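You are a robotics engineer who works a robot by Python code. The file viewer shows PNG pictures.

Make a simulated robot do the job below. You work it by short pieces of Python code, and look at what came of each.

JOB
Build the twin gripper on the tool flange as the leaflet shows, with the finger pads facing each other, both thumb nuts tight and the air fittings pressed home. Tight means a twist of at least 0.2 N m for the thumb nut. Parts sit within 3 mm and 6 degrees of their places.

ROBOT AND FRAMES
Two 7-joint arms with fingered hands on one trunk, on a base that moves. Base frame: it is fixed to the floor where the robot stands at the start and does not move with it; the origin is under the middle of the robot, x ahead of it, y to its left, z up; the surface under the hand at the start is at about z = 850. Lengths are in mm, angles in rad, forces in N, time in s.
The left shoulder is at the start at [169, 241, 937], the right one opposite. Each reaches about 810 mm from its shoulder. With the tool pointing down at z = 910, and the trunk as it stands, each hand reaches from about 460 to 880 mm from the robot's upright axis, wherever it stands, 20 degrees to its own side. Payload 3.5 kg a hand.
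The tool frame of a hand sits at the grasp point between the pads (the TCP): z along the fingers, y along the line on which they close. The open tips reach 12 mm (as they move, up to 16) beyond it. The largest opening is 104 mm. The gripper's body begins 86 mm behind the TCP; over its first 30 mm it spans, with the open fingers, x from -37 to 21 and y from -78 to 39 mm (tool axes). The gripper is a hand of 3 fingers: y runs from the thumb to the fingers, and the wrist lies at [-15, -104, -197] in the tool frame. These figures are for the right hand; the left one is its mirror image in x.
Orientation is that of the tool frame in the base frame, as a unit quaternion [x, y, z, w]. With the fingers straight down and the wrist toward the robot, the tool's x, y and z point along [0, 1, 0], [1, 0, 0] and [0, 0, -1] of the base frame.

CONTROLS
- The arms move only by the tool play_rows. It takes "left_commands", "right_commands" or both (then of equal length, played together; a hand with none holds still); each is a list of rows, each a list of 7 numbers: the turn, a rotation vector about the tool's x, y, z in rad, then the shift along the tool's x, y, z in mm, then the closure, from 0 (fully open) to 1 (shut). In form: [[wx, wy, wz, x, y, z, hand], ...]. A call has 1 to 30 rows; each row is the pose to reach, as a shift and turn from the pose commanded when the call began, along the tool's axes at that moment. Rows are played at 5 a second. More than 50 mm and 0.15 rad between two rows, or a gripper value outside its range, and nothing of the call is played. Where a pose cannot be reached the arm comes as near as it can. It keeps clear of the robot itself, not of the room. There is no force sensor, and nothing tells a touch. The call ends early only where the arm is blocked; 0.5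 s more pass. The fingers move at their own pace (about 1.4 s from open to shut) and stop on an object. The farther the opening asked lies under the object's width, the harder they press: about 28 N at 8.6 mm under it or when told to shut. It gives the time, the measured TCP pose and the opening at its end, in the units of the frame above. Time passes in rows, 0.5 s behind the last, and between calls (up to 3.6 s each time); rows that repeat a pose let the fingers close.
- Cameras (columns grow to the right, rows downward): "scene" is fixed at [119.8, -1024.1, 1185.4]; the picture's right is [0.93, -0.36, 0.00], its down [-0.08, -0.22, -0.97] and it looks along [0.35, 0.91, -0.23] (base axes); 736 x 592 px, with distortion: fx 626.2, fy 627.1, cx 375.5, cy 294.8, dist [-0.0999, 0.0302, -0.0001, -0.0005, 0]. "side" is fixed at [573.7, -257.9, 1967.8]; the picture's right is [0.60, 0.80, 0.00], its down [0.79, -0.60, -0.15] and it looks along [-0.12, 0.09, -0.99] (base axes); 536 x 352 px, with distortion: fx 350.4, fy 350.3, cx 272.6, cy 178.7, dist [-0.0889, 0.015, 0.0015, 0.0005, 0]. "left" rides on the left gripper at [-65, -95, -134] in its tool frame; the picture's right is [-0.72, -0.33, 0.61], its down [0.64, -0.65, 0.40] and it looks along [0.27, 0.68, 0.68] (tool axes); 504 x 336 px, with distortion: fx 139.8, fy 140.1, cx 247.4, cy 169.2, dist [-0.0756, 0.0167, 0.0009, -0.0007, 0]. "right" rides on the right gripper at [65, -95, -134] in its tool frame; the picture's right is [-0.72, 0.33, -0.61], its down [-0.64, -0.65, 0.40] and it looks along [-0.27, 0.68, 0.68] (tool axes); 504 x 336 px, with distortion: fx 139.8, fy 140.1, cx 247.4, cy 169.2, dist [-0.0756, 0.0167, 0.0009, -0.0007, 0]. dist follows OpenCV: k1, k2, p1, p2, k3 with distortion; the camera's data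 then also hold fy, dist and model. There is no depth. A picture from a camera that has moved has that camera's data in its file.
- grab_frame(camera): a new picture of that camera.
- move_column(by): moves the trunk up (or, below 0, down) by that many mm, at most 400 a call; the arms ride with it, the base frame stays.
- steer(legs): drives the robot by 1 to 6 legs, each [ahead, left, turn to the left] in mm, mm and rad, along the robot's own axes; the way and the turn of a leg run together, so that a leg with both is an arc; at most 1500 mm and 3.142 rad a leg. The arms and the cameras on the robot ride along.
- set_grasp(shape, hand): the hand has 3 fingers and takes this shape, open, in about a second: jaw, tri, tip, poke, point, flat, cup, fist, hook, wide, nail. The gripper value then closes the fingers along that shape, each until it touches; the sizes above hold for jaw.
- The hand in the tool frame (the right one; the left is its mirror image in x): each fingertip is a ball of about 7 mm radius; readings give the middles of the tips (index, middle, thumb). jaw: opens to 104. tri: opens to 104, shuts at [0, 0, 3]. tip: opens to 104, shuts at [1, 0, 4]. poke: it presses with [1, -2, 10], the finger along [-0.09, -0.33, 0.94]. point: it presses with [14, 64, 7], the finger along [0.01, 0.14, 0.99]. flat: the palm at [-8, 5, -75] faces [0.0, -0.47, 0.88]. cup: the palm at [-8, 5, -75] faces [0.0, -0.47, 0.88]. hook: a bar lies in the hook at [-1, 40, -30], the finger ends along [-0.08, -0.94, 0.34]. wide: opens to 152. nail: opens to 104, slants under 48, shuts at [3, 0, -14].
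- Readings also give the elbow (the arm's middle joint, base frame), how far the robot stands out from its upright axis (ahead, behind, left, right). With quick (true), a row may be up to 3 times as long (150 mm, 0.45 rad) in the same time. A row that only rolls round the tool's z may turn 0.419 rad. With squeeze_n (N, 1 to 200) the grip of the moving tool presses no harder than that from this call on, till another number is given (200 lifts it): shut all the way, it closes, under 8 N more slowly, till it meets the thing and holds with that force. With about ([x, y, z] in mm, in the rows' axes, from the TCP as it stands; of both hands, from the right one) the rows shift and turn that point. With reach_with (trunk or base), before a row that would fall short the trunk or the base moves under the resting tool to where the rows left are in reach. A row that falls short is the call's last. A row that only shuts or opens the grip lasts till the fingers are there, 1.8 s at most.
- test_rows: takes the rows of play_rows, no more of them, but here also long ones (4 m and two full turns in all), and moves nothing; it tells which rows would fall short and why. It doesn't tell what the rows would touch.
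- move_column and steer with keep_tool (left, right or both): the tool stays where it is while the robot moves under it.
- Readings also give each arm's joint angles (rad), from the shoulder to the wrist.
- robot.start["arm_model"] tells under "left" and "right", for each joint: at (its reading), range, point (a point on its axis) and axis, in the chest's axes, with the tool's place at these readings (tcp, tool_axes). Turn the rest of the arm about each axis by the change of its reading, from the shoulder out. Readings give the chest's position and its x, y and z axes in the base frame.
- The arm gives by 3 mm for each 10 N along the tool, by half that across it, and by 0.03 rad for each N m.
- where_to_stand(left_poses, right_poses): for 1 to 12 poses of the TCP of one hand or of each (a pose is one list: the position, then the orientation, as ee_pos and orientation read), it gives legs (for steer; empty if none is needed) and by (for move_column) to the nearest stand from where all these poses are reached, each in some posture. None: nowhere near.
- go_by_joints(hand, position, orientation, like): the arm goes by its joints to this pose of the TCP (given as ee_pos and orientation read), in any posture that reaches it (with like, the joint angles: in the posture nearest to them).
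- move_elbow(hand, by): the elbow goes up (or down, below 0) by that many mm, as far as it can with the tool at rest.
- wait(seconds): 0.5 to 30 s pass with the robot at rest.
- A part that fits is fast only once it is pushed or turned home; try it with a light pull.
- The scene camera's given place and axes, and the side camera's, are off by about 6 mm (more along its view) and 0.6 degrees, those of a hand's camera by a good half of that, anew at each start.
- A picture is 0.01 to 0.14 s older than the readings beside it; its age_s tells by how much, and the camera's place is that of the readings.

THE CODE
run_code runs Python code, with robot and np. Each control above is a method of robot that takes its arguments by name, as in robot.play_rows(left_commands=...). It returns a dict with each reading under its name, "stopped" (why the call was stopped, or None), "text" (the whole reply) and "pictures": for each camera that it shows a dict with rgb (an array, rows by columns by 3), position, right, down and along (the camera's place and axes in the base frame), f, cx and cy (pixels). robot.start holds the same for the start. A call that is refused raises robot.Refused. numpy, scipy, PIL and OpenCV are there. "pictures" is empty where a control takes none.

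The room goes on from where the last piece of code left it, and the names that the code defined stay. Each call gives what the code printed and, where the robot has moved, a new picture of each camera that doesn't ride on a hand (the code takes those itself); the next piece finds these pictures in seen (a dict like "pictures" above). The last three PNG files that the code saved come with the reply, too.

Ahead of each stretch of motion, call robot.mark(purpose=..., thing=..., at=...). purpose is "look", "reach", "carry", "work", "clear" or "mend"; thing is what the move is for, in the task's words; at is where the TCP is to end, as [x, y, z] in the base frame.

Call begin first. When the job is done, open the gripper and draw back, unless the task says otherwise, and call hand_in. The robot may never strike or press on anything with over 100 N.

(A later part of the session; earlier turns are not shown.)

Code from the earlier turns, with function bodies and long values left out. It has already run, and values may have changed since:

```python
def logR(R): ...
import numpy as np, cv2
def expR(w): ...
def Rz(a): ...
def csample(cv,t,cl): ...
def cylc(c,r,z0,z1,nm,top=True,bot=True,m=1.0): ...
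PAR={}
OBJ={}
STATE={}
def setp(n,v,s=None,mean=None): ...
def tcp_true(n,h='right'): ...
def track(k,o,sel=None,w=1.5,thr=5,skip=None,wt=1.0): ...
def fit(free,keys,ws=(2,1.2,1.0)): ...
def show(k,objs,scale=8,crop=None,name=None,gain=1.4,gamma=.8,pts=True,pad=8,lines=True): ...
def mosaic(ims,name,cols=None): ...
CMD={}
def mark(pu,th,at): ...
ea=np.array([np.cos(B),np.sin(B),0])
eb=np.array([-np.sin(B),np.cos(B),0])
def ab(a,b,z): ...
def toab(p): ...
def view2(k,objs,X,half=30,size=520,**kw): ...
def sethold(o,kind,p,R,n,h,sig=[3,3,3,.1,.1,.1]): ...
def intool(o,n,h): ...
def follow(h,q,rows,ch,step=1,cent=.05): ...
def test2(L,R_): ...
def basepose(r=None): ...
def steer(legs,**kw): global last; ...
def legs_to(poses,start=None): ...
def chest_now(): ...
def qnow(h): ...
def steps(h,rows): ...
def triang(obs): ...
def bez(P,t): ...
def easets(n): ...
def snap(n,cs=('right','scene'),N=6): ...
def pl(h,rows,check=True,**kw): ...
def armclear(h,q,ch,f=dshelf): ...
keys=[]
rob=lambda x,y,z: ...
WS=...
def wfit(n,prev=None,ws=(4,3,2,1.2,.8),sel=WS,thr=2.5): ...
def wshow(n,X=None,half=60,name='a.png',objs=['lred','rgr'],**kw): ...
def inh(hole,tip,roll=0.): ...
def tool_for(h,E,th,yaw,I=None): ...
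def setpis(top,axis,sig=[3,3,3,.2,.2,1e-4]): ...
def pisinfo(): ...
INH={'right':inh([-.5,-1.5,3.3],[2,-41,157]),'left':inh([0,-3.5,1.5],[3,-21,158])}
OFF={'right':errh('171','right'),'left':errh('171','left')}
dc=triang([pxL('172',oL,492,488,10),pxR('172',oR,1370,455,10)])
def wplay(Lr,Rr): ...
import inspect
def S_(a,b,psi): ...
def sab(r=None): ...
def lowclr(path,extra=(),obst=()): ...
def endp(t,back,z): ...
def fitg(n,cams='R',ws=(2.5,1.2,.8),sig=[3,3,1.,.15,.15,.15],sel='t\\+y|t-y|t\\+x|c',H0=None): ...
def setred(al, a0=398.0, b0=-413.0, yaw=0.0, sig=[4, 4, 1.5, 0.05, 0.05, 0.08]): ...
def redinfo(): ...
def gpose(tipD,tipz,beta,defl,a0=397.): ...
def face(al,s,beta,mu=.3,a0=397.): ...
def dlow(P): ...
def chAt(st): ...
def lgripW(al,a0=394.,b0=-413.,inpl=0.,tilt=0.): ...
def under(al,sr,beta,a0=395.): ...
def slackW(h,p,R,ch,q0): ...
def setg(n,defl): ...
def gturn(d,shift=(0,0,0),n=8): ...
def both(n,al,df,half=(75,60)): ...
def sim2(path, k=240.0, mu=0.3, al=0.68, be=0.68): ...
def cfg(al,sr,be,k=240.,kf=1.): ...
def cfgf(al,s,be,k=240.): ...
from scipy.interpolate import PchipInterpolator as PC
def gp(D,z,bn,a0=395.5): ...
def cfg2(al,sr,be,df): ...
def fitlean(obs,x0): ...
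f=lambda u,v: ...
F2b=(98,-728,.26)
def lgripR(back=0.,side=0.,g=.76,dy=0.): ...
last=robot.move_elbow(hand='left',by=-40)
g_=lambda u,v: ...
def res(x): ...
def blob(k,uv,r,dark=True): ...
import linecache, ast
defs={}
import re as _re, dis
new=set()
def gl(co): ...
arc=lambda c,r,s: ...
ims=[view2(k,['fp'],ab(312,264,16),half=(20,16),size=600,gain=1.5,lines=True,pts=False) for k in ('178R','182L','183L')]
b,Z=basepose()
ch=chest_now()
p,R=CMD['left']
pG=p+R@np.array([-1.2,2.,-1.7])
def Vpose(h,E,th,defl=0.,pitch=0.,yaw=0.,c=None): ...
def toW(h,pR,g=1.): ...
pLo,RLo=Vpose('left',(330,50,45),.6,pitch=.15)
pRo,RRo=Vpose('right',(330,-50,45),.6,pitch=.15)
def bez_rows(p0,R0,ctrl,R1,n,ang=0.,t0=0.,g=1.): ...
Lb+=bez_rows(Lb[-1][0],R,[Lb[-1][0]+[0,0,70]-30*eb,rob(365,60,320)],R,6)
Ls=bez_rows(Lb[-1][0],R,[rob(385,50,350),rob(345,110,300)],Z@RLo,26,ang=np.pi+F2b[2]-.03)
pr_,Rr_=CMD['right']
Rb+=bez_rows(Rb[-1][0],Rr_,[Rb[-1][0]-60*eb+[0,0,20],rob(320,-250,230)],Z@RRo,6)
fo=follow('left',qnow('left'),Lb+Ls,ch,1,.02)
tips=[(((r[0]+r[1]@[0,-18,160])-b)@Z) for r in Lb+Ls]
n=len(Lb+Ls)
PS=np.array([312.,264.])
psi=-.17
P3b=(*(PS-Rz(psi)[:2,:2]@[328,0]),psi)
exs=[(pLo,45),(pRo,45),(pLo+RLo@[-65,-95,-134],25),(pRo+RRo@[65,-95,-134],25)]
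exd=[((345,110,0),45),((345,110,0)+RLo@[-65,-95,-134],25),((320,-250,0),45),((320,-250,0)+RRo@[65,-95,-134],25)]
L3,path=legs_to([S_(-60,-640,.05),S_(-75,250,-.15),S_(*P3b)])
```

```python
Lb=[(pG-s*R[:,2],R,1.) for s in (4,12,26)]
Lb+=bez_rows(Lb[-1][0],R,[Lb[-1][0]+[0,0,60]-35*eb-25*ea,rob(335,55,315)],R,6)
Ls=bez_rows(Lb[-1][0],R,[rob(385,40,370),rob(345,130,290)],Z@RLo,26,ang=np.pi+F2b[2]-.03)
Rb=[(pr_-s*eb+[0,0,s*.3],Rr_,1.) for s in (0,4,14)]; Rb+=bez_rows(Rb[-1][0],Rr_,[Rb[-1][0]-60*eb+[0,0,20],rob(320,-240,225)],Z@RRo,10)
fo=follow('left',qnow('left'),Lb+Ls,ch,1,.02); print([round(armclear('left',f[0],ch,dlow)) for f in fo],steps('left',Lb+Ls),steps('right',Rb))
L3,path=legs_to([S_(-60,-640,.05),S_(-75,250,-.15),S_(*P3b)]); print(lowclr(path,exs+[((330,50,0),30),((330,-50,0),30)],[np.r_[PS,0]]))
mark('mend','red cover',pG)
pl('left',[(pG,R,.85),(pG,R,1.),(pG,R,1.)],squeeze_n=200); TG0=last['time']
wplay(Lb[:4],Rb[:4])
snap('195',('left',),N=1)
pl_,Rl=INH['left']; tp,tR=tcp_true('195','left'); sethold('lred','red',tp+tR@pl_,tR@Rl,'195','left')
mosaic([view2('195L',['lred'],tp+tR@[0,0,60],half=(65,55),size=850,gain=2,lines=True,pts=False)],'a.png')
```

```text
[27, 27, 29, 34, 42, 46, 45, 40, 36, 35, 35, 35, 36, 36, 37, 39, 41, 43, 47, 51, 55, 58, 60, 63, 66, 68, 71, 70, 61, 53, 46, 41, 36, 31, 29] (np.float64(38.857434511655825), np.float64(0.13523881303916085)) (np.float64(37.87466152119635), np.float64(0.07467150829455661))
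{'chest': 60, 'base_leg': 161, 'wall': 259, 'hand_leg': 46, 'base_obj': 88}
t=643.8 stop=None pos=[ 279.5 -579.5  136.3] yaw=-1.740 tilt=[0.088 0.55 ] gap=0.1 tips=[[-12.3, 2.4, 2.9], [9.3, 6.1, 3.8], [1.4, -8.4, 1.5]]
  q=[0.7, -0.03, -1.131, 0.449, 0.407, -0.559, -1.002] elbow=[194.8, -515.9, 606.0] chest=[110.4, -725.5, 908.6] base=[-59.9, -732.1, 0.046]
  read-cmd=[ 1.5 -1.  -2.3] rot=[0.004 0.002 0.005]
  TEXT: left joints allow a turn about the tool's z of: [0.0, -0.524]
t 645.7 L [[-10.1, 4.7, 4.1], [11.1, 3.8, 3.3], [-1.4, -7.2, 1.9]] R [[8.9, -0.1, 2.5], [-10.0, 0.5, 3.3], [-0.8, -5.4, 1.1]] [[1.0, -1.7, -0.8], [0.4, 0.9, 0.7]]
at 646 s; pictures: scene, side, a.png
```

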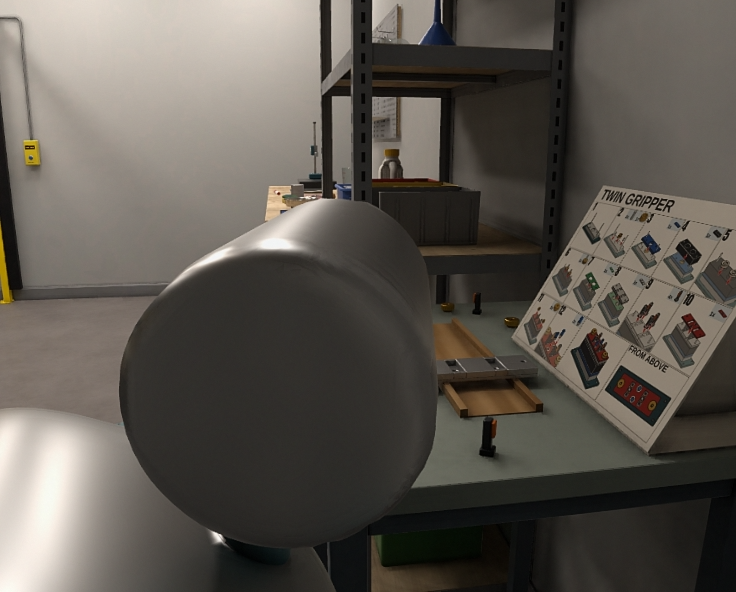

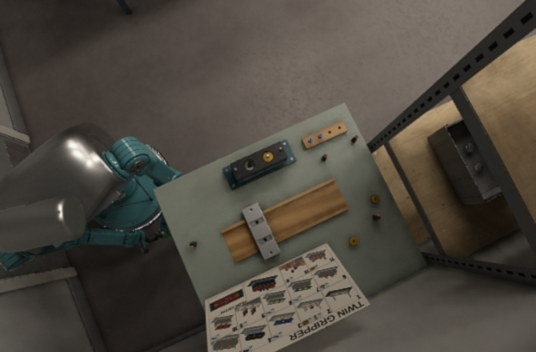

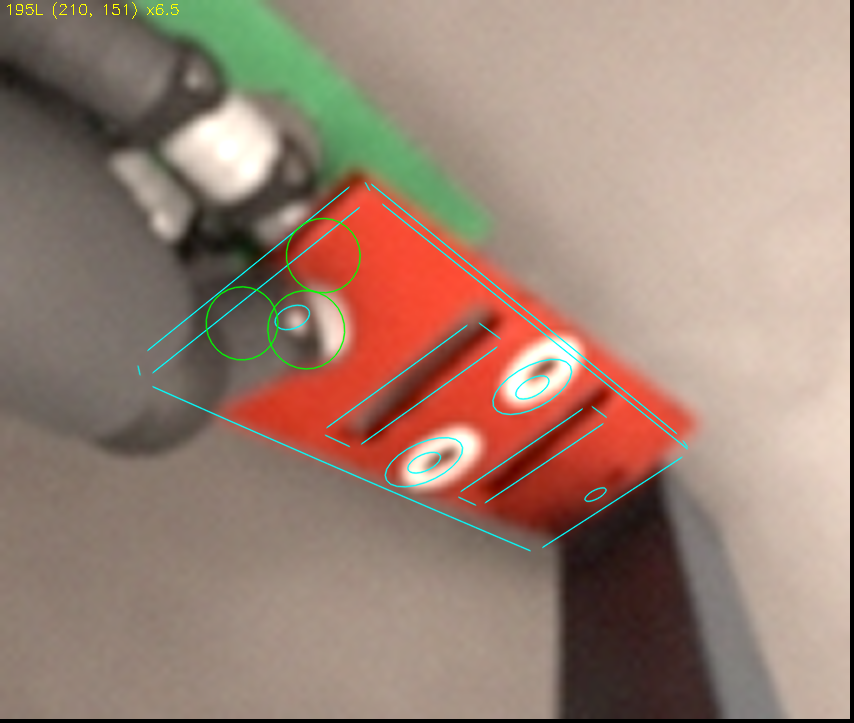

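```python
Lall=Lb[4:]+Ls; e=Lall[-1]; pw,Rw,_=toW('left',(pLo,RLo)); Lall+=bez_rows(e[0],e[1],[pw],Rw,5)
Rall=Rb[4:]; Rall+=[Rall[-1]]*(len(Lall)-len(Rall)-7); pw2,Rw2,_=toW('right',(pRo,RRo)); Rall+=bez_rows(Rall[-1][0],Rall[-1][1],[pw2],Rw2,7)
print(len(Lall),len(Rall),steps('left',Lall),steps('right',Rall))
mark('mend','red cover',pw); wplay(Lall,Rall)
mark('mend','piston',ab(300,400,175)); steer(L3); print(sab())
snap('196',('right','left'),N=2)
mosaic([show('196L',['lred','fp'],3.6,(150,100,400,336),gain=1.6,pts=False),show('196R',['rgr','fp'],3.6,(100,100,350,336),gain=1.6,pts=False)],'a.png')
```

```text
36 36 (np.float64(38.857434511655825), np.float64(0.13523881303916085)) (np.float64(37.87466152119635), np.float64(0.07467150829455661))
t 653.9 L [[-7.5, 4.1, 4.5], [9.9, 4.6, 4.3], [0.9, -7.0, 2.2]] R [[8.0, 0.1, 3.3], [-10.1, 0.7, 3.1], [-0.8, -5.4, 1.1]] [[1.7, -0.4, 0.6], [-2.6, 1.5, 2.3]]
t=660.6 stop=None pos=[291.8  71.9 175.1] yaw=-1.890 tilt=[0.261 0.248] gap=0.0 tips=[[8.0, 0.1, 3.3], [-10.1, 0.7, 3.1], [-0.8, -5.4, 1.1]]
  q=[0.216, 0.045, -0.639, 1.065, -0.588, -0.969, 2.599] elbow=[87.7, 51.0, 599.7] chest=[214.1, 255.6, 906.1] base=[54.5, 317.9, -0.385]
  read-cmd=[-1.8  2.4  2.3] rot=[ 0.005 -0.002 -0.008]
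t=660.6 stop=None pos=[399.3 335.5 174.3] yaw=1.110 tilt=[-0.032 -0.482] gap=0.3 tips=[[-6.8, 4.1, 2.9], [10.0, 4.7, 4.8], [0.9, -7.0, 2.2]]
  q=[0.192, 0.131, -0.63, 1.134, -0.422, -0.829, 2.519] elbow=[264.6, 517.0, 603.5] chest=[214.1, 255.6, 906.1] base=[54.5, 317.9, -0.385]
  read-cmd=[ 1.4 -1.1  0.6] rot=[ 0.012 -0.006  0.001]
[363.0, 240.0, 336.0, 309.0]
[-14.4   322.2    -0.167]
at 661 s; pictures: scene, side, a.png
```

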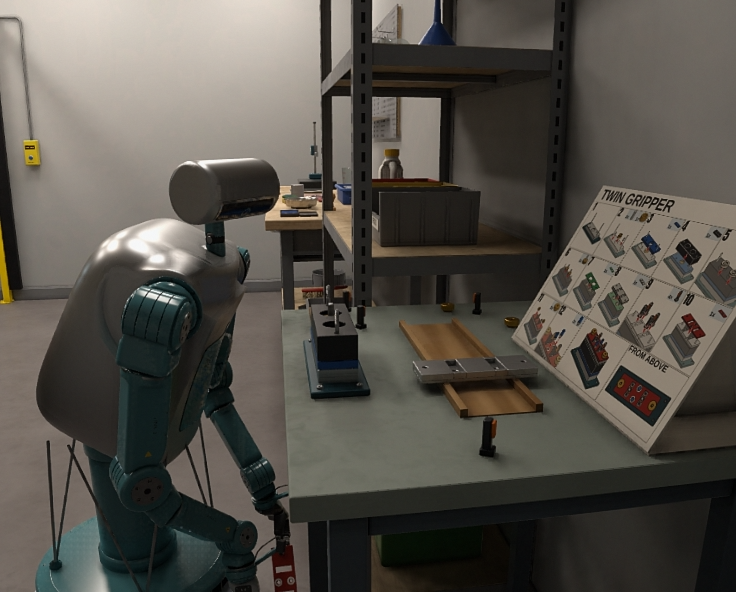

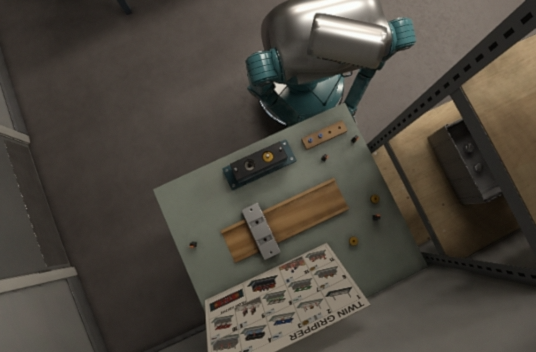

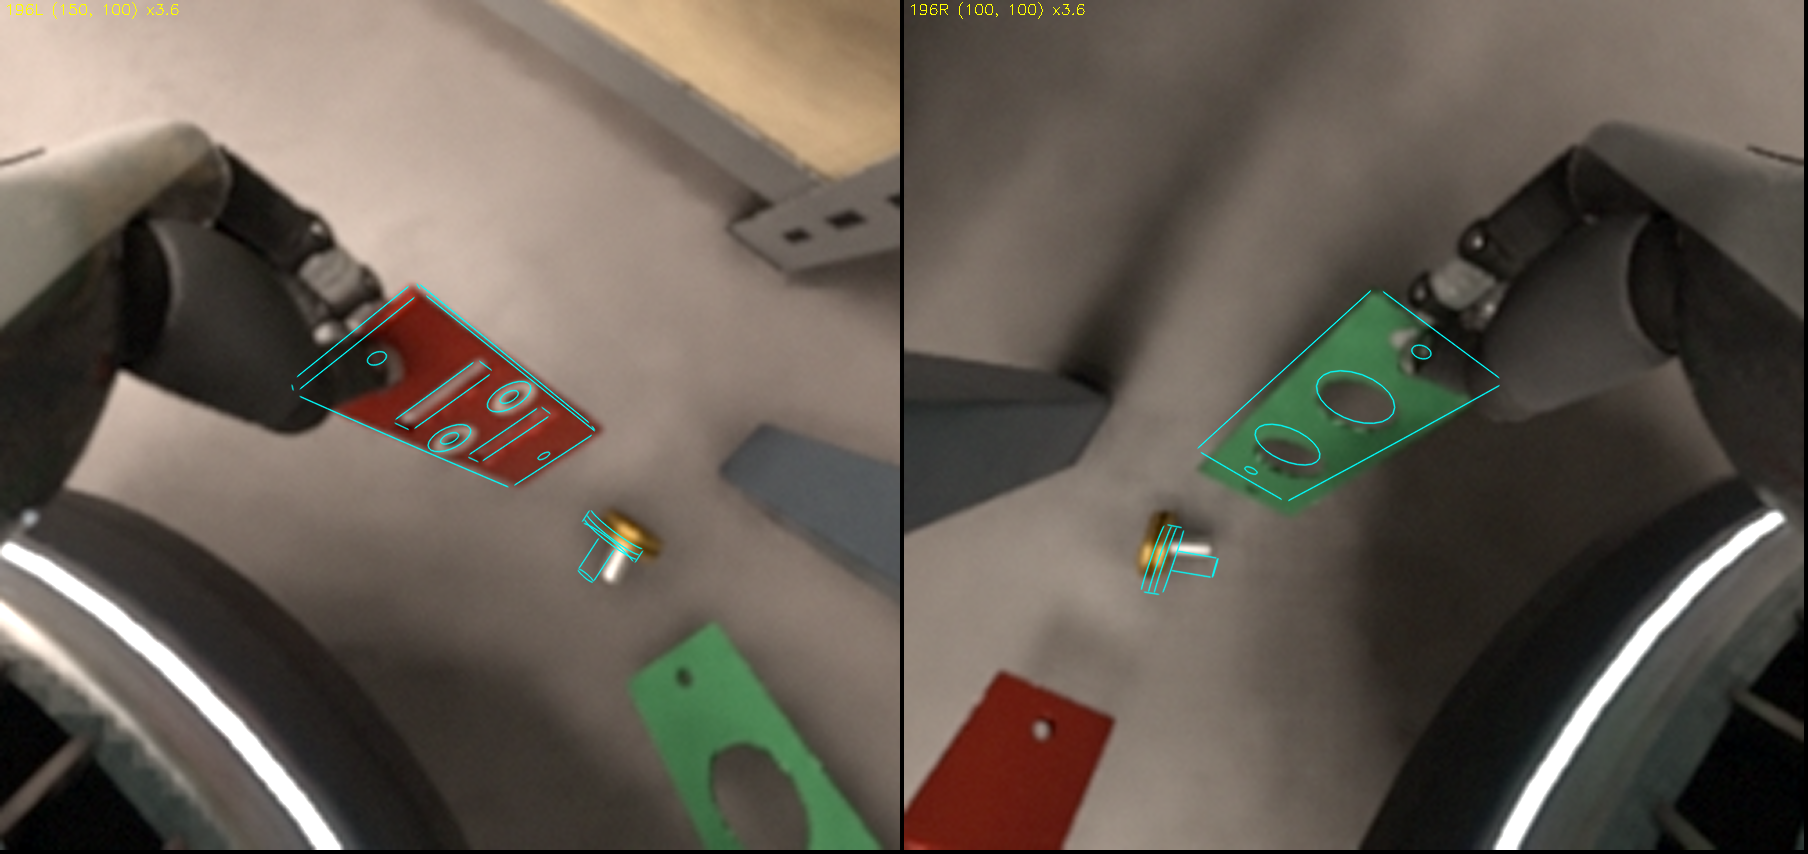

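```python
print(WS); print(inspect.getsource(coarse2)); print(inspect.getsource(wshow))
setg('196',0.); n='196'
fitg(n,ws=(3,2,1.2,.8),H0=[0,-4,-1],sig=[2,1.5,1.5,.2,.2,.2])
setp('n:196:left',np.array([0,-2.,0,0,.004,0]),[3,3,3,.005,.005,.005])
wfit(n,None,ws=(3,2,1.2,.8))
gL=lambda u,v:np.array([150+u/3.6-.5,100+v/3.6-.5]); gR=lambda u,v:np.array([100+(u-904)/3.6-.5,100+v/3.6-.5])
top_=triang([('196L',gL(611,579)),('196R',gR(1209,548))]); dc=triang([('196L',gL(631,533)),('196R',gR(1157,545))]); print(toab(top_),toab(dc),np.linalg.norm(top_-dc))
setpis(top_,top_-dc+[0,0,.01]); keys=[]
for c_ in 'LR': track(n+c_,'fp',w=2,thr=4,skip='bu|bd'); keys.append((n+c_,'fp'))
fit(['o:fp'],keys,ws=(2,1.2,.8)); pisinfo()
mosaic([show('196L',['lred','rgr','fp'],5,(215,165,385,310),gain=1.6,pts=False),show('196R',['rgr','lred','fp'],5,(100,165,275,330),gain=1.6,pts=False)],'a.png')
```

```text
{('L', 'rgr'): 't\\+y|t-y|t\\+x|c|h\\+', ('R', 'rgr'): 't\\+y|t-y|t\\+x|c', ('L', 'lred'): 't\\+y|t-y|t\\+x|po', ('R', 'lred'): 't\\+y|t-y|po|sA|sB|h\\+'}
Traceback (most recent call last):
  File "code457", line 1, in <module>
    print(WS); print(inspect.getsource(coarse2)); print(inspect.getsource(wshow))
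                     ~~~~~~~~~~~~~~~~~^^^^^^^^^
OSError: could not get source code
at 661 s; pictures: none, as the robot has not moved
```

```python
setg('196',0.); n='196'
fitg(n,ws=(3,2,1.2,.8),H0=[0,-4,-1],sig=[2,1.5,1.5,.2,.2,.2])
setp('n:196:left',np.array([0,-2.,0,0,.004,0]),[3,3,3,.005,.005,.005])
wfit(n,None,ws=(3,2,1.2,.8))
gL=lambda u,v:np.array([150+u/3.6-.5,100+v/3.6-.5]); gR=lambda u,v:np.array([100+(u-904)/3.6-.5,100+v/3.6-.5])
top_=triang([('196L',gL(611,579)),('196R',gR(1209,548))]); dc=triang([('196L',gL(631,533)),('196R',gR(1157,545))]); print(toab(top_),toab(dc),np.linalg.norm(top_-dc))
setpis(top_,top_-dc+[0,0,.01]); keys=[]
for c_ in 'LR': track(n+c_,'fp',w=2,thr=4,skip='bu|bd'); keys.append((n+c_,'fp'))
fit(['o:fp'],keys,ws=(2,1.2,.8)); pisinfo()
mosaic([show('196L',['lred','rgr','fp'],5,(215,165,385,310),gain=1.6,pts=False),show('196R',['rgr','lred','fp'],5,(100,165,275,330),gain=1.6,pts=False)],'a.png')
```

```text
rgr hole [-0.4 -5.7 -2.7] tip [-12.6 -38.3 151.4] roll -0.088
gasket edge ab [[264.6, 217.5, 40.8], [320.0, 214.4, 48.2]] th 0.543
lred edge [[306.5, 50.5, 42.8], [361.7, 51.6, 52.5]] th 0.603 pitch 0.187 | lred hole [-0.9 -4.9  1. ] tip [ -1.9 -22.9 158. ] roll -0.000
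rgr edge [[291.8, -56.6, 40.0], [347.1, -50.9, 47.0]] th 0.544 pitch 0.064 | rgr hole [-0.7 -5.1 -1.7] tip [-13.3 -38.2 152.3] roll -0.079
red edge over gasket face [90.2 87.6] up it [-53.8 -49.1] | gasket edge over red face [88.3 83. ] up it [-60.  -59.6] nL [-3.498  0.643  1.145 -0.007 -0.001  0.008]
[293.3 249.5  23.2] [318.6 258.   20.5] 26.898369224893116
top [315.3 -22.1  20.8] disc [339.3  -8.9  20.5] tilt 89 az -151
at 661 s; pictures: a.png
```

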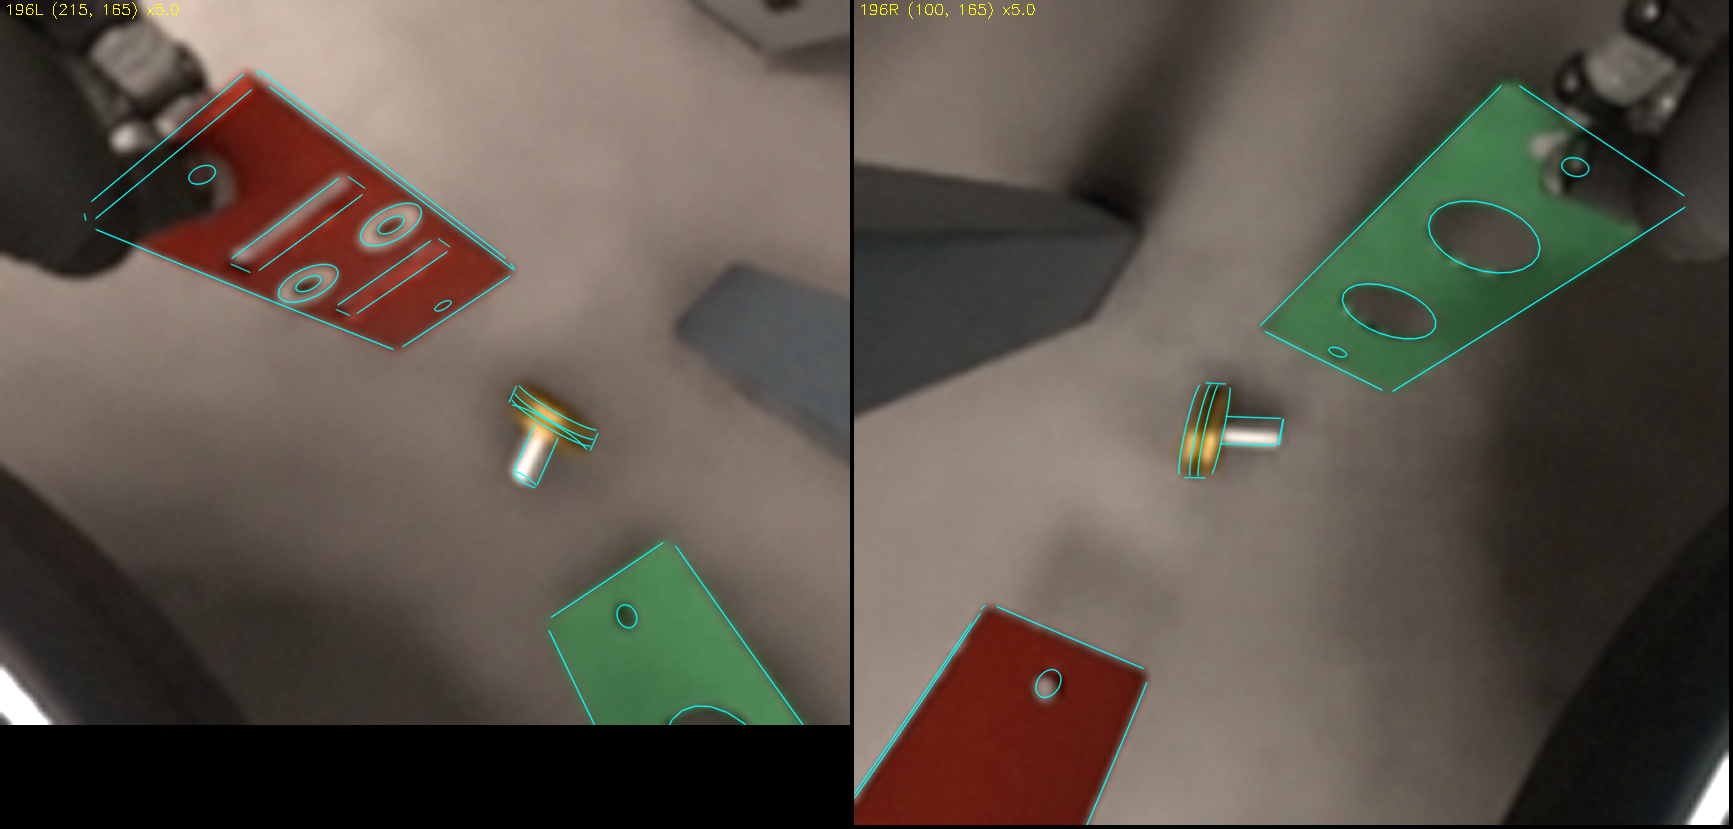

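```python
def upd(n):
    for h,o in (('left','lred'),('right','rgr')):
        tp,tR=tcp_true(n,h); pc,Rc_=STATE[n]['cmds'][h]; OFF[h]=tp-pc; ROFF[h]=tR@Rc_.T
ROFF={}; upd('196')
for h,o in (('left','lred'),('right','rgr')): INH[h]=intool(o,'196',h)
def toW(h,pR,g=1.):
    b,Z=basepose(); return (b+Z@pR[0]-OFF[h],ROFF[h].T@Z@pR[1],g)
YW=.05; PT=.14; AP=np.array([334.,-8.,0]); gx,gy=Rz(YW)[:,0],Rz(YW)[:,1]
def Vrow(h,half,z,defl=0.,th=.6,up=0.):
    s=1 if h=='left' else -1; zc=(5.3 if s>0 else 2)*np.sin(th)+28*np.sin(PT)
    return toW(h,Vpose(h,AP+s*half*gy+[0,0,zc+z],th,defl,PT,YW))
seq=[(44,30,0,0),(40,18,0,0),(37,8,0,0),(34,2,0,0),(30,-.5,0,0),(25,-1,0,0),(20,-1,0,0),(15,-1,.02,.03),(10,-1,.04,.06),(6,-1,.06,.1),(3,-1,.07,.13),(1.5,-1,.08,.15),(1.5,-1,.08,.15)]
Lr=[Vrow('left',hf,z,dl) for hf,z,dl,dr_ in seq]; Rr=[Vrow('right',hf,z,dr_) for hf,z,dl,dr_ in seq]
b,Z=basepose(); print(steps('left',Lr),steps('right',Rr),[round(dlow(r[0]+r[1]@[65,-95,-134])) for r in Rr[::3]],[round(dlow(r[0]+r[1]@[-65,-95,-134])) for r in Lr[::3]],(Lr[-1][0]-b)@Z,(Rr[-1][0]-b)@Z,test2(Lr,Rr))
```

```text
(np.float64(18.54158314204889), np.float64(0.045949474239867186)) (np.float64(19.769615337075173), np.float64(0.0807962380827421)) [74, 67, 58, 60, 63] [136, 127, 113, 109, 108] [313.172  87.029 132.274] [ 323.841 -105.85   126.725] True
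at 661 s; pictures: scene, side
```

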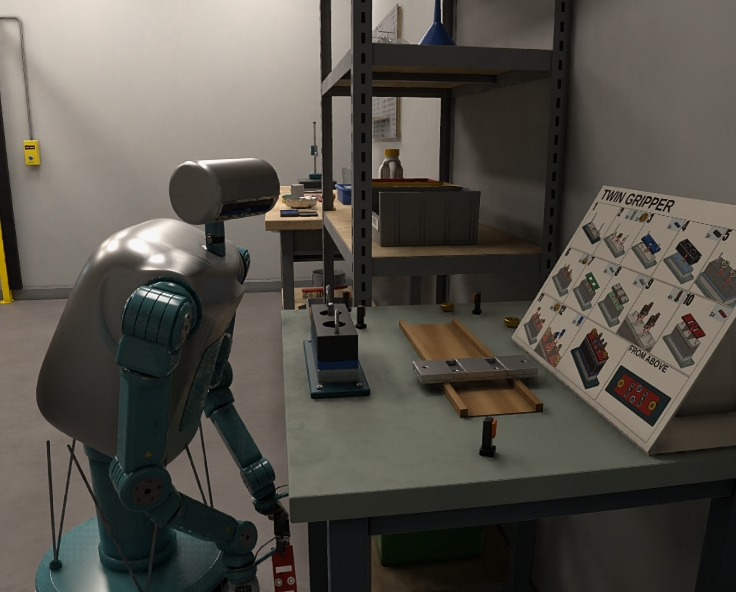

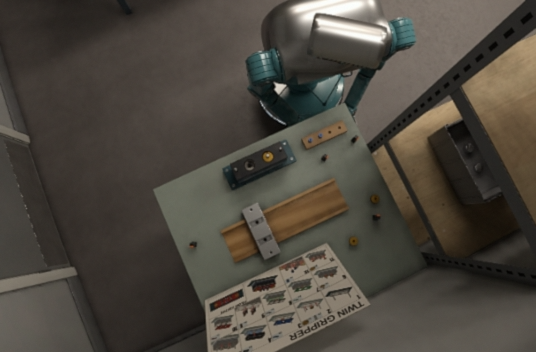

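```python
PT=.08
Lr=[Vrow('left',hf,z,dl) for hf,z,dl,dr_ in seq]; Rr=[Vrow('right',hf,z,dr_) for hf,z,dl,dr_ in seq]
print([round(dlow(r[0]+r[1]@[65,-95,-134])) for r in Rr[::3]])
mark('mend','piston',Rr[-1][0]); wplay(Lr,Rr)
snap('197',('right','left'),N=2)
def vshow(n,X,half=(42,36),objs=()):
    mosaic([view2(n+'L',list(objs),X,half=half,size=900,gain=2,lines=bool(objs),pts=False),view2(n+'R',list(objs),X,half=half,size=900,gain=2,lines=bool(objs),pts=False)],'a.png')
vshow('197',rob(*(AP+[0,0,25])))
```

```text
[65, 56, 45, 47, 51]
t 663.3 L [[-6.8, 4.1, 2.9], [10.0, 4.7, 4.8], [0.9, -7.0, 2.2]] R [[8.0, 0.1, 3.3], [-10.1, 0.7, 3.1], [-0.8, -5.4, 1.1]] [[2.6, 2.0, -0.4], [-0.2, 1.4, 3.9]]
at 663 s; pictures: scene, side, a.png
```

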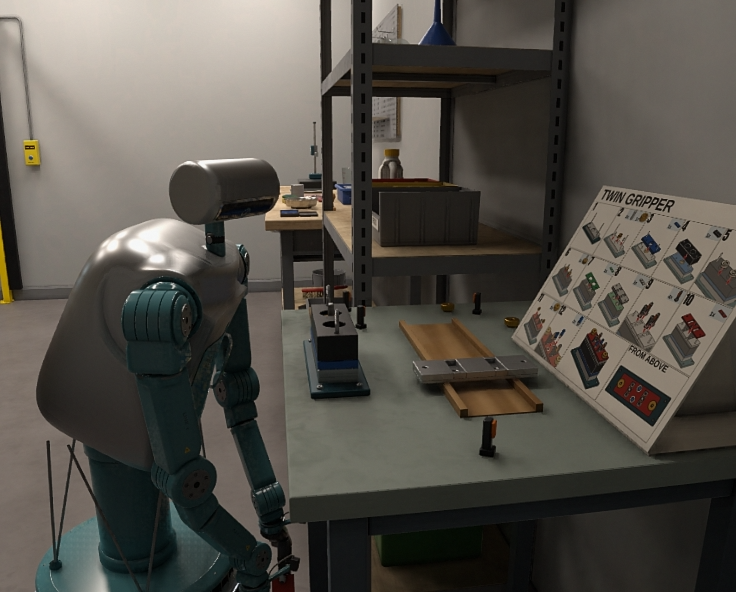

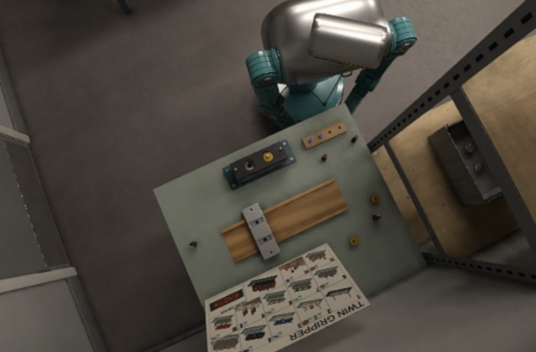

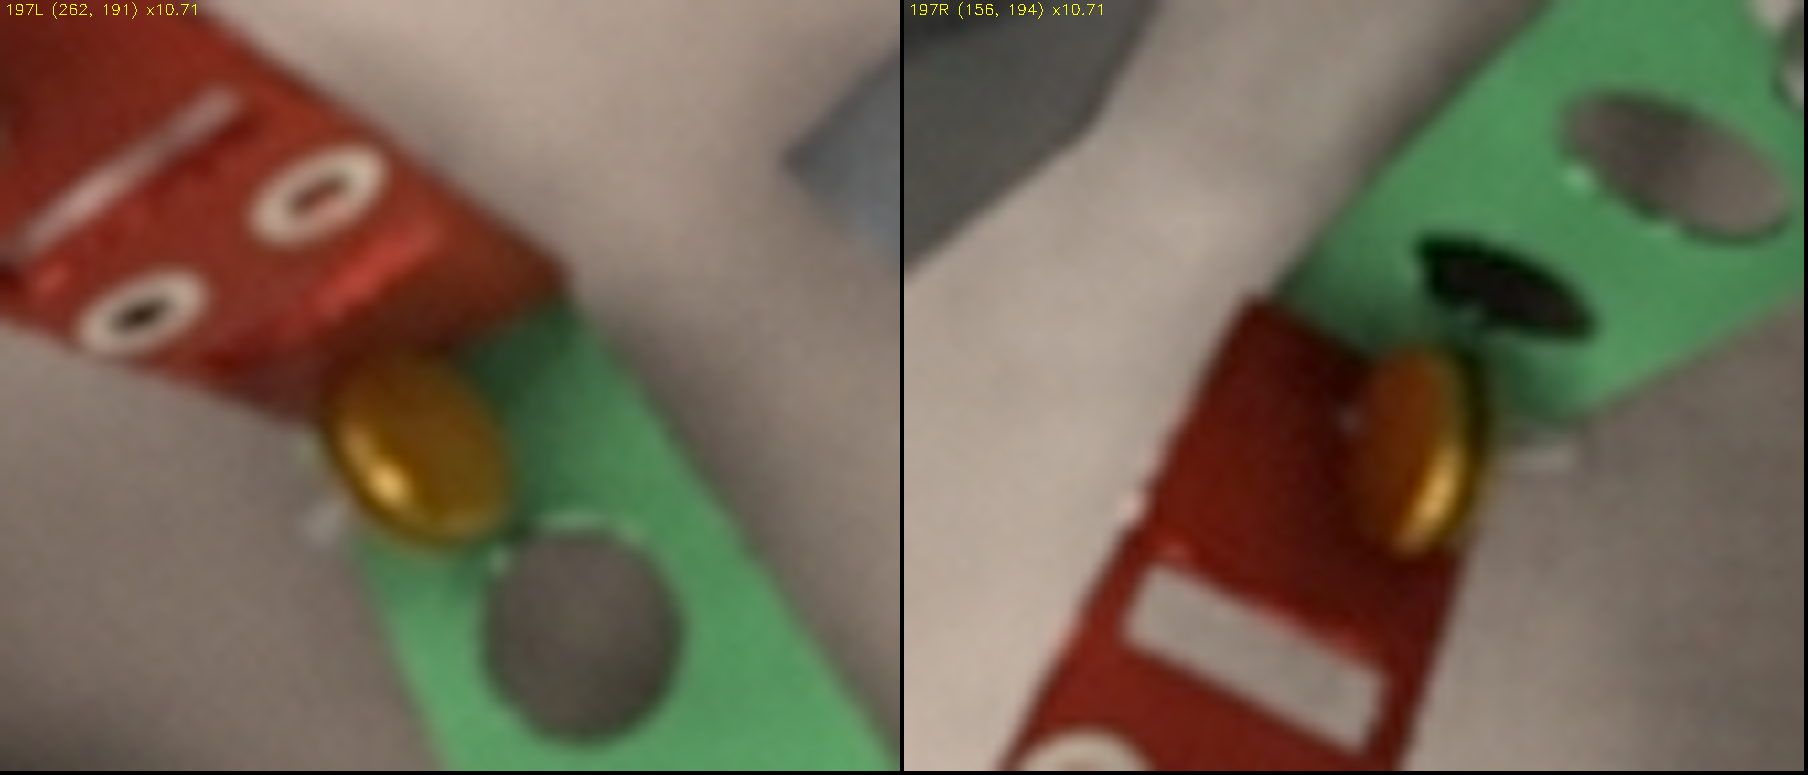

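```python
def seth(o,h,n,defl):
    tp,tR=tcp_true(n,h); Rq=expR([-defl,0,0]); pl_,Rl=INH[h]; Hh=pl_-73*Rl[:,0]; sethold(o,OBJ[o]['kind'],tp+tR@(Hh+Rq@(pl_-Hh)),tR@Rq@Rl,n,h)
n='197'; PAR['n:197:left'][:]=PAR['n:196:left']; seth('lred','left',n,.08); seth('rgr','right',n,.15)
def vfit(n,ws=(3,2,1.2,.8)):
    return wfit(n,None,ws=ws,sel={('L','rgr'):'t\\+y|t-y|c',('R','rgr'):'t\\+y|t-y|c',('L','lred'):'t\\+y|t-y|po',('R','lred'):'t\\+y|t-y|po|sA|sB'})
vfit(n)
gL=lambda u,v:np.array([262+u/10.71-.5,191+v/10.71-.5]); gR=lambda u,v:np.array([156+(u-904)/10.71-.5,194+v/10.71-.5])
top_=triang([('197L',gL(315,528)),('197R',gR(1570,458))]); dc=triang([('197L',gL(418,450)),('197R',gR(1417,450))]); b,Z=basepose(); print((top_-b)@Z,(dc-b)@Z,np.linalg.norm(top_-dc))
a_=(top_-dc)/np.linalg.norm(top_-dc); setpis(dc+27.4*a_,a_,[3,3,3,.2,.2,1e-4]); pisinfo()
vshow(n,rob(*(AP+[0,0,25])),objs=['lred','rgr','fp'])
```

```text
lred edge [[305.0, -9.5, 3.9], [360.8, -8.4, 9.2]] th 0.627 pitch 0.108 | lred hole [-0.9 -5.2  0.5] tip [ -1.4 -15.8 158.2] roll 0.030
rgr edge [[301.7, -9.2, 3.0], [357.7, -8.0, 4.2]] th 0.615 pitch 0.007 | rgr hole [-0.9 -4.9 -0.7] tip [-18.1 -16.9 155.9] roll -0.016
red edge over gasket face [0.2 2.5] up it [0.9 4.3] | gasket edge over red face [-0.7 -3.1] up it [-0.2 -3.5] nL [-3.157  0.015  0.289 -0.009 -0.003  0.009]
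[297.419 -17.047  21.193] [323.759  -9.378  36.646] 31.48569867287049
top [300.8 -16.1  23.2] disc [323.8  -9.4  36.6] tilt 119 az -164
at 663 s; pictures: a.png
```

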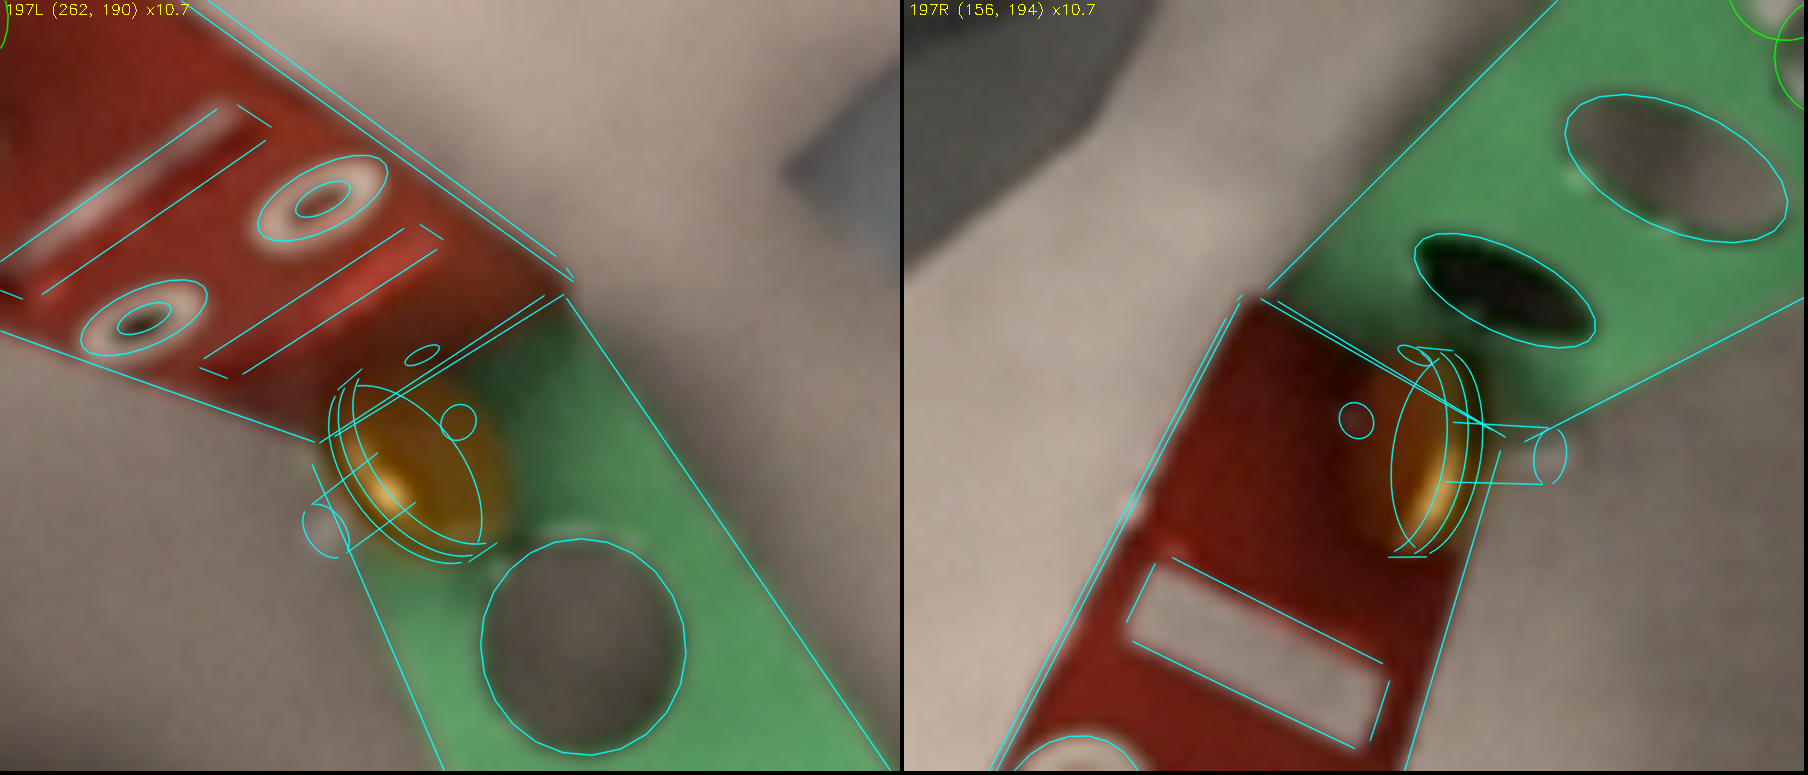

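```python
def vmove(d,n=6,dl=0.,dr=0.,pl_=0.,pr_=0.,xl=(0,0,0),xr=(0,0,0),c=None,pre=1.,roll=0.):
    """both hands shift by d (robot axes); pl_, pr_ raise the front of each edge; dl, dr preload (done in the first part 'pre' of the rows)"""
    b,Z=basepose(); ts=(1-np.cos(np.pi*np.arange(1,n+1)/n))/2; out=[]; c=VC if c is None else c
    for h,dd,pp_,x in (('left',dl,pl_,xl),('right',dr,pr_,xr)):
        p,R=CMD[h]; rows=[]; Hh=np.array([-1,-4,0.])
        for i,t in enumerate(ts):
            k=min(1,(i+1)/n/pre); Q=expR(t*roll*Z[:,0])@expR(-t*pp_*Z[:,1]); R2=R@expR([k*dd,0,0]); p2=p+R@Hh-R2@Hh
            rows.append((c+Q@(p2-c)+t*Z@np.array(d,float)+k*Z@np.array(x,float),Q@R2,1.))
        out.append(rows)
    return out
VC=rob(331,-9,4)
Lr,Rr=vmove((-8,0,16),8,dl=.09,dr=.15,pl_=-.1,pr_=-.01,xl=(-1,-1,3),pre=.55); VC=VC+basepose()[1]@[-8,0,16]
print([round(dlow(r[0]+r[1]@[65,-95,-134])) for r in Rr[::3]])
mark('mend','piston',Rr[-1][0]); wplay(Lr,Rr)
n='198'; snap(n,('right','left'),N=2); vshow(n,VC+[0,0,20])
```

```text
[56, 71, 74]
t 665.3 L [[-6.8, 3.3, 1.9], [8.9, 7.3, 3.6], [3.6, -7.1, 2.3]] R [[8.0, 0.1, 3.3], [-8.1, 0.8, 3.1], [-0.7, -6.4, 2.7]] [[1.5, 1.6, 0.1], [-0.5, 2.3, 2.6]]
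at 667 s; pictures: scene, side, a.png
```

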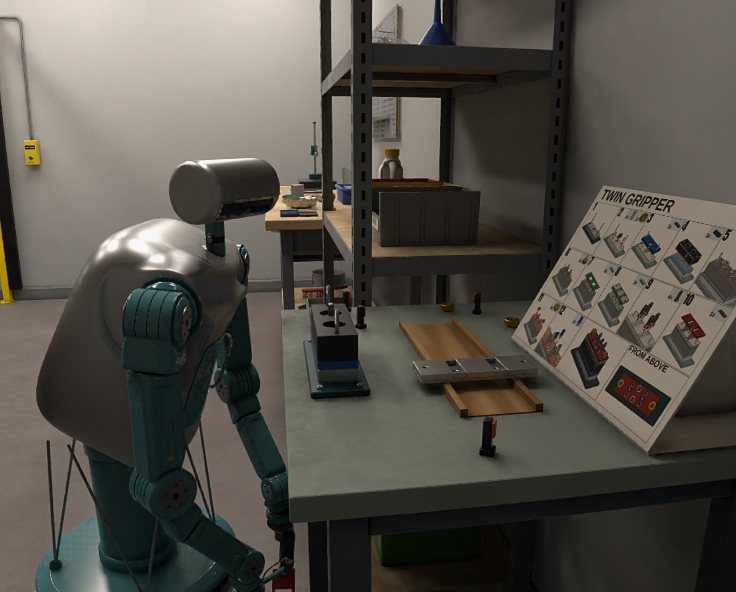

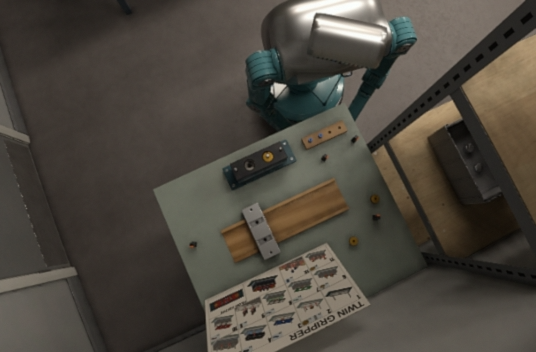

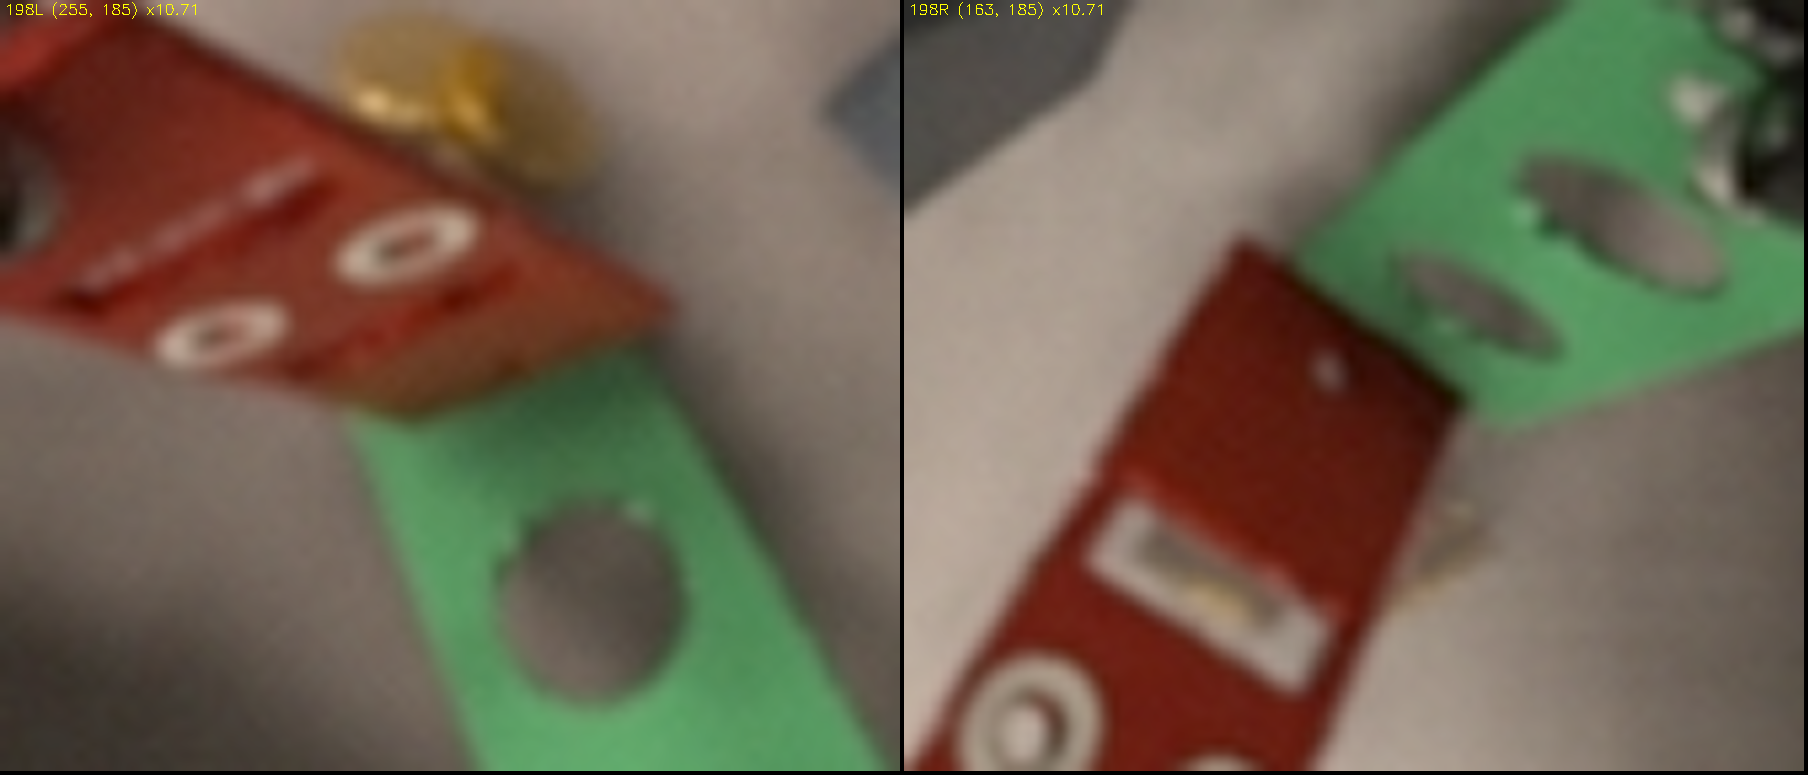

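```python
n='199'; snap(n,('right','left'),N=2)
PAR['n:199:left'][:]=PAR['n:197:left']; PAR['n:198:left'][:]=PAR['n:197:left']
seth('lred','left',n,.12); seth('rgr','right',n,.26); vfit(n,ws=(4,3,2,1.2,.8))
mosaic([show('199L',['lred','rgr'],5,(215,150,385,295),gain=1.6,pts=False),show('199R',['rgr','lred'],5,(110,160,285,305),gain=1.6,pts=False)],'a.png')
```

```text
lred edge [[303.3, -18.2, 29.0], [359.2, -18.7, 33.3]] th 0.690 pitch 0.069 | lred hole [-1.3 -5.3  0.5] tip [ -6.4 -11.5 158.3] roll 0.106
rgr edge [[293.7, -10.2, 17.5], [349.7, -9.2, 18.0]] th 0.606 pitch -0.003 | rgr hole [-0.6 -4.9 -0.4] tip [-18.6   8.  156. ] roll 0.007
red edge over gasket face [-0.2  0.7] up it [14. 18.] | gasket edge over red face [-12.9 -16.5] up it [-3.3 -5.2] nL [-3.91   0.723  0.063 -0.012 -0.011  0.012]
at 667 s; pictures: a.png
```

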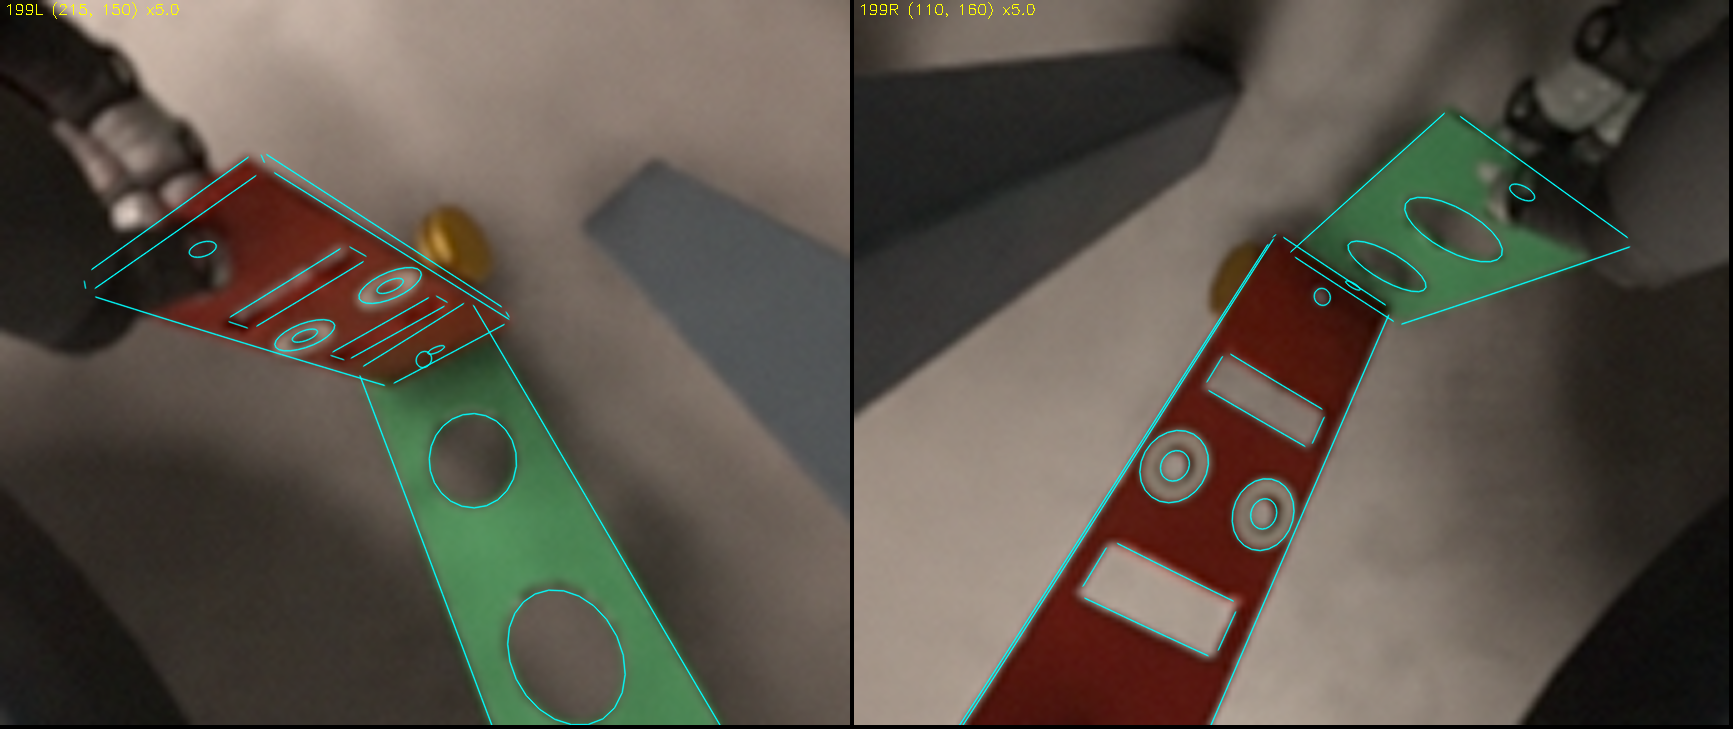

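```python
upd('199'); pl_,Rl=intool('lred','199','left'); IL=inh([-1,-5,.6],[-6,-21,157.5])
pl2,Rl2=intool('rgr','199','right'); INH['right']=inh([-.6,-4.9,-.4],[-18,-30,154]); INH['left']=IL
def interp_rows(h,wps,n,g=1.):
    """smooth path through waypoints (p,R) from the present command"""
    P=[CMD[h][:2]]+[w[:2] for w in wps]; d=np.r_[0,np.cumsum([np.linalg.norm(b_[0]-a_[0])+120*np.linalg.norm(logR(b_[1]@a_[1].T))+1e-6 for a_,b_ in zip(P,P[1:])])]
    ts=np.array(easets(n))*d[-1]; pos=PC(d,np.array([x[0] for x in P]))(ts); R0=P[0][1]; rv=PC(d,np.array([logR(x[1]@R0.T) for x in P]))(ts)
    return [(pos[i],expR(rv[i])@R0,g) for i in range(n)]
Lr=interp_rows('left',[toW('left',Vpose('left',(328,5,52),.62)),toW('left',Vpose('left',(320,85,45),.42)),toW('left',Vpose('left',(312,130,12),.22)),toW('left',Vpose('left',(312,132,3.5),.2))],11)
Rr=interp_rows('right',[toW('right',Vpose('right',(322,-30,35),.58)),toW('right',Vpose('right',(325,-50,42),.6))],11)
print(steps('left',Lr),steps('right',Rr))
mark('mend','red cover',Lr[-1][0]); wplay(Lr,Rr)
n='200'; snap(n,('right','left'),N=2); PAR['n:200:left'][:]=PAR['n:199:left']; seth('lred','left',n,0); seth('rgr','right',n,0)
mosaic([show('200L',['lred','rgr'],3.6,(200,130,450,336),gain=1.6,pts=False),show('200R',['rgr','lred'],3.6,(50,130,300,336),gain=1.6,pts=False)],'a.png')
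```

```text
(np.float64(15.770864196515769), np.float64(0.08310668469335111)) (np.float64(8.805880178417281), np.float64(0.06260925911198933))
t 670.1 L [[-7.1, 4.1, 2.2], [9.7, 4.0, 3.6], [0.2, -6.9, 1.9]] R [[8.0, 0.1, 3.3], [-7.4, 1.5, 2.9], [0.1, -5.0, 1.5]] [[0.4, 2.0, 1.3], [-0.0, 3.3, 2.0]]
at 670 s; pictures: scene, side, a.png
```

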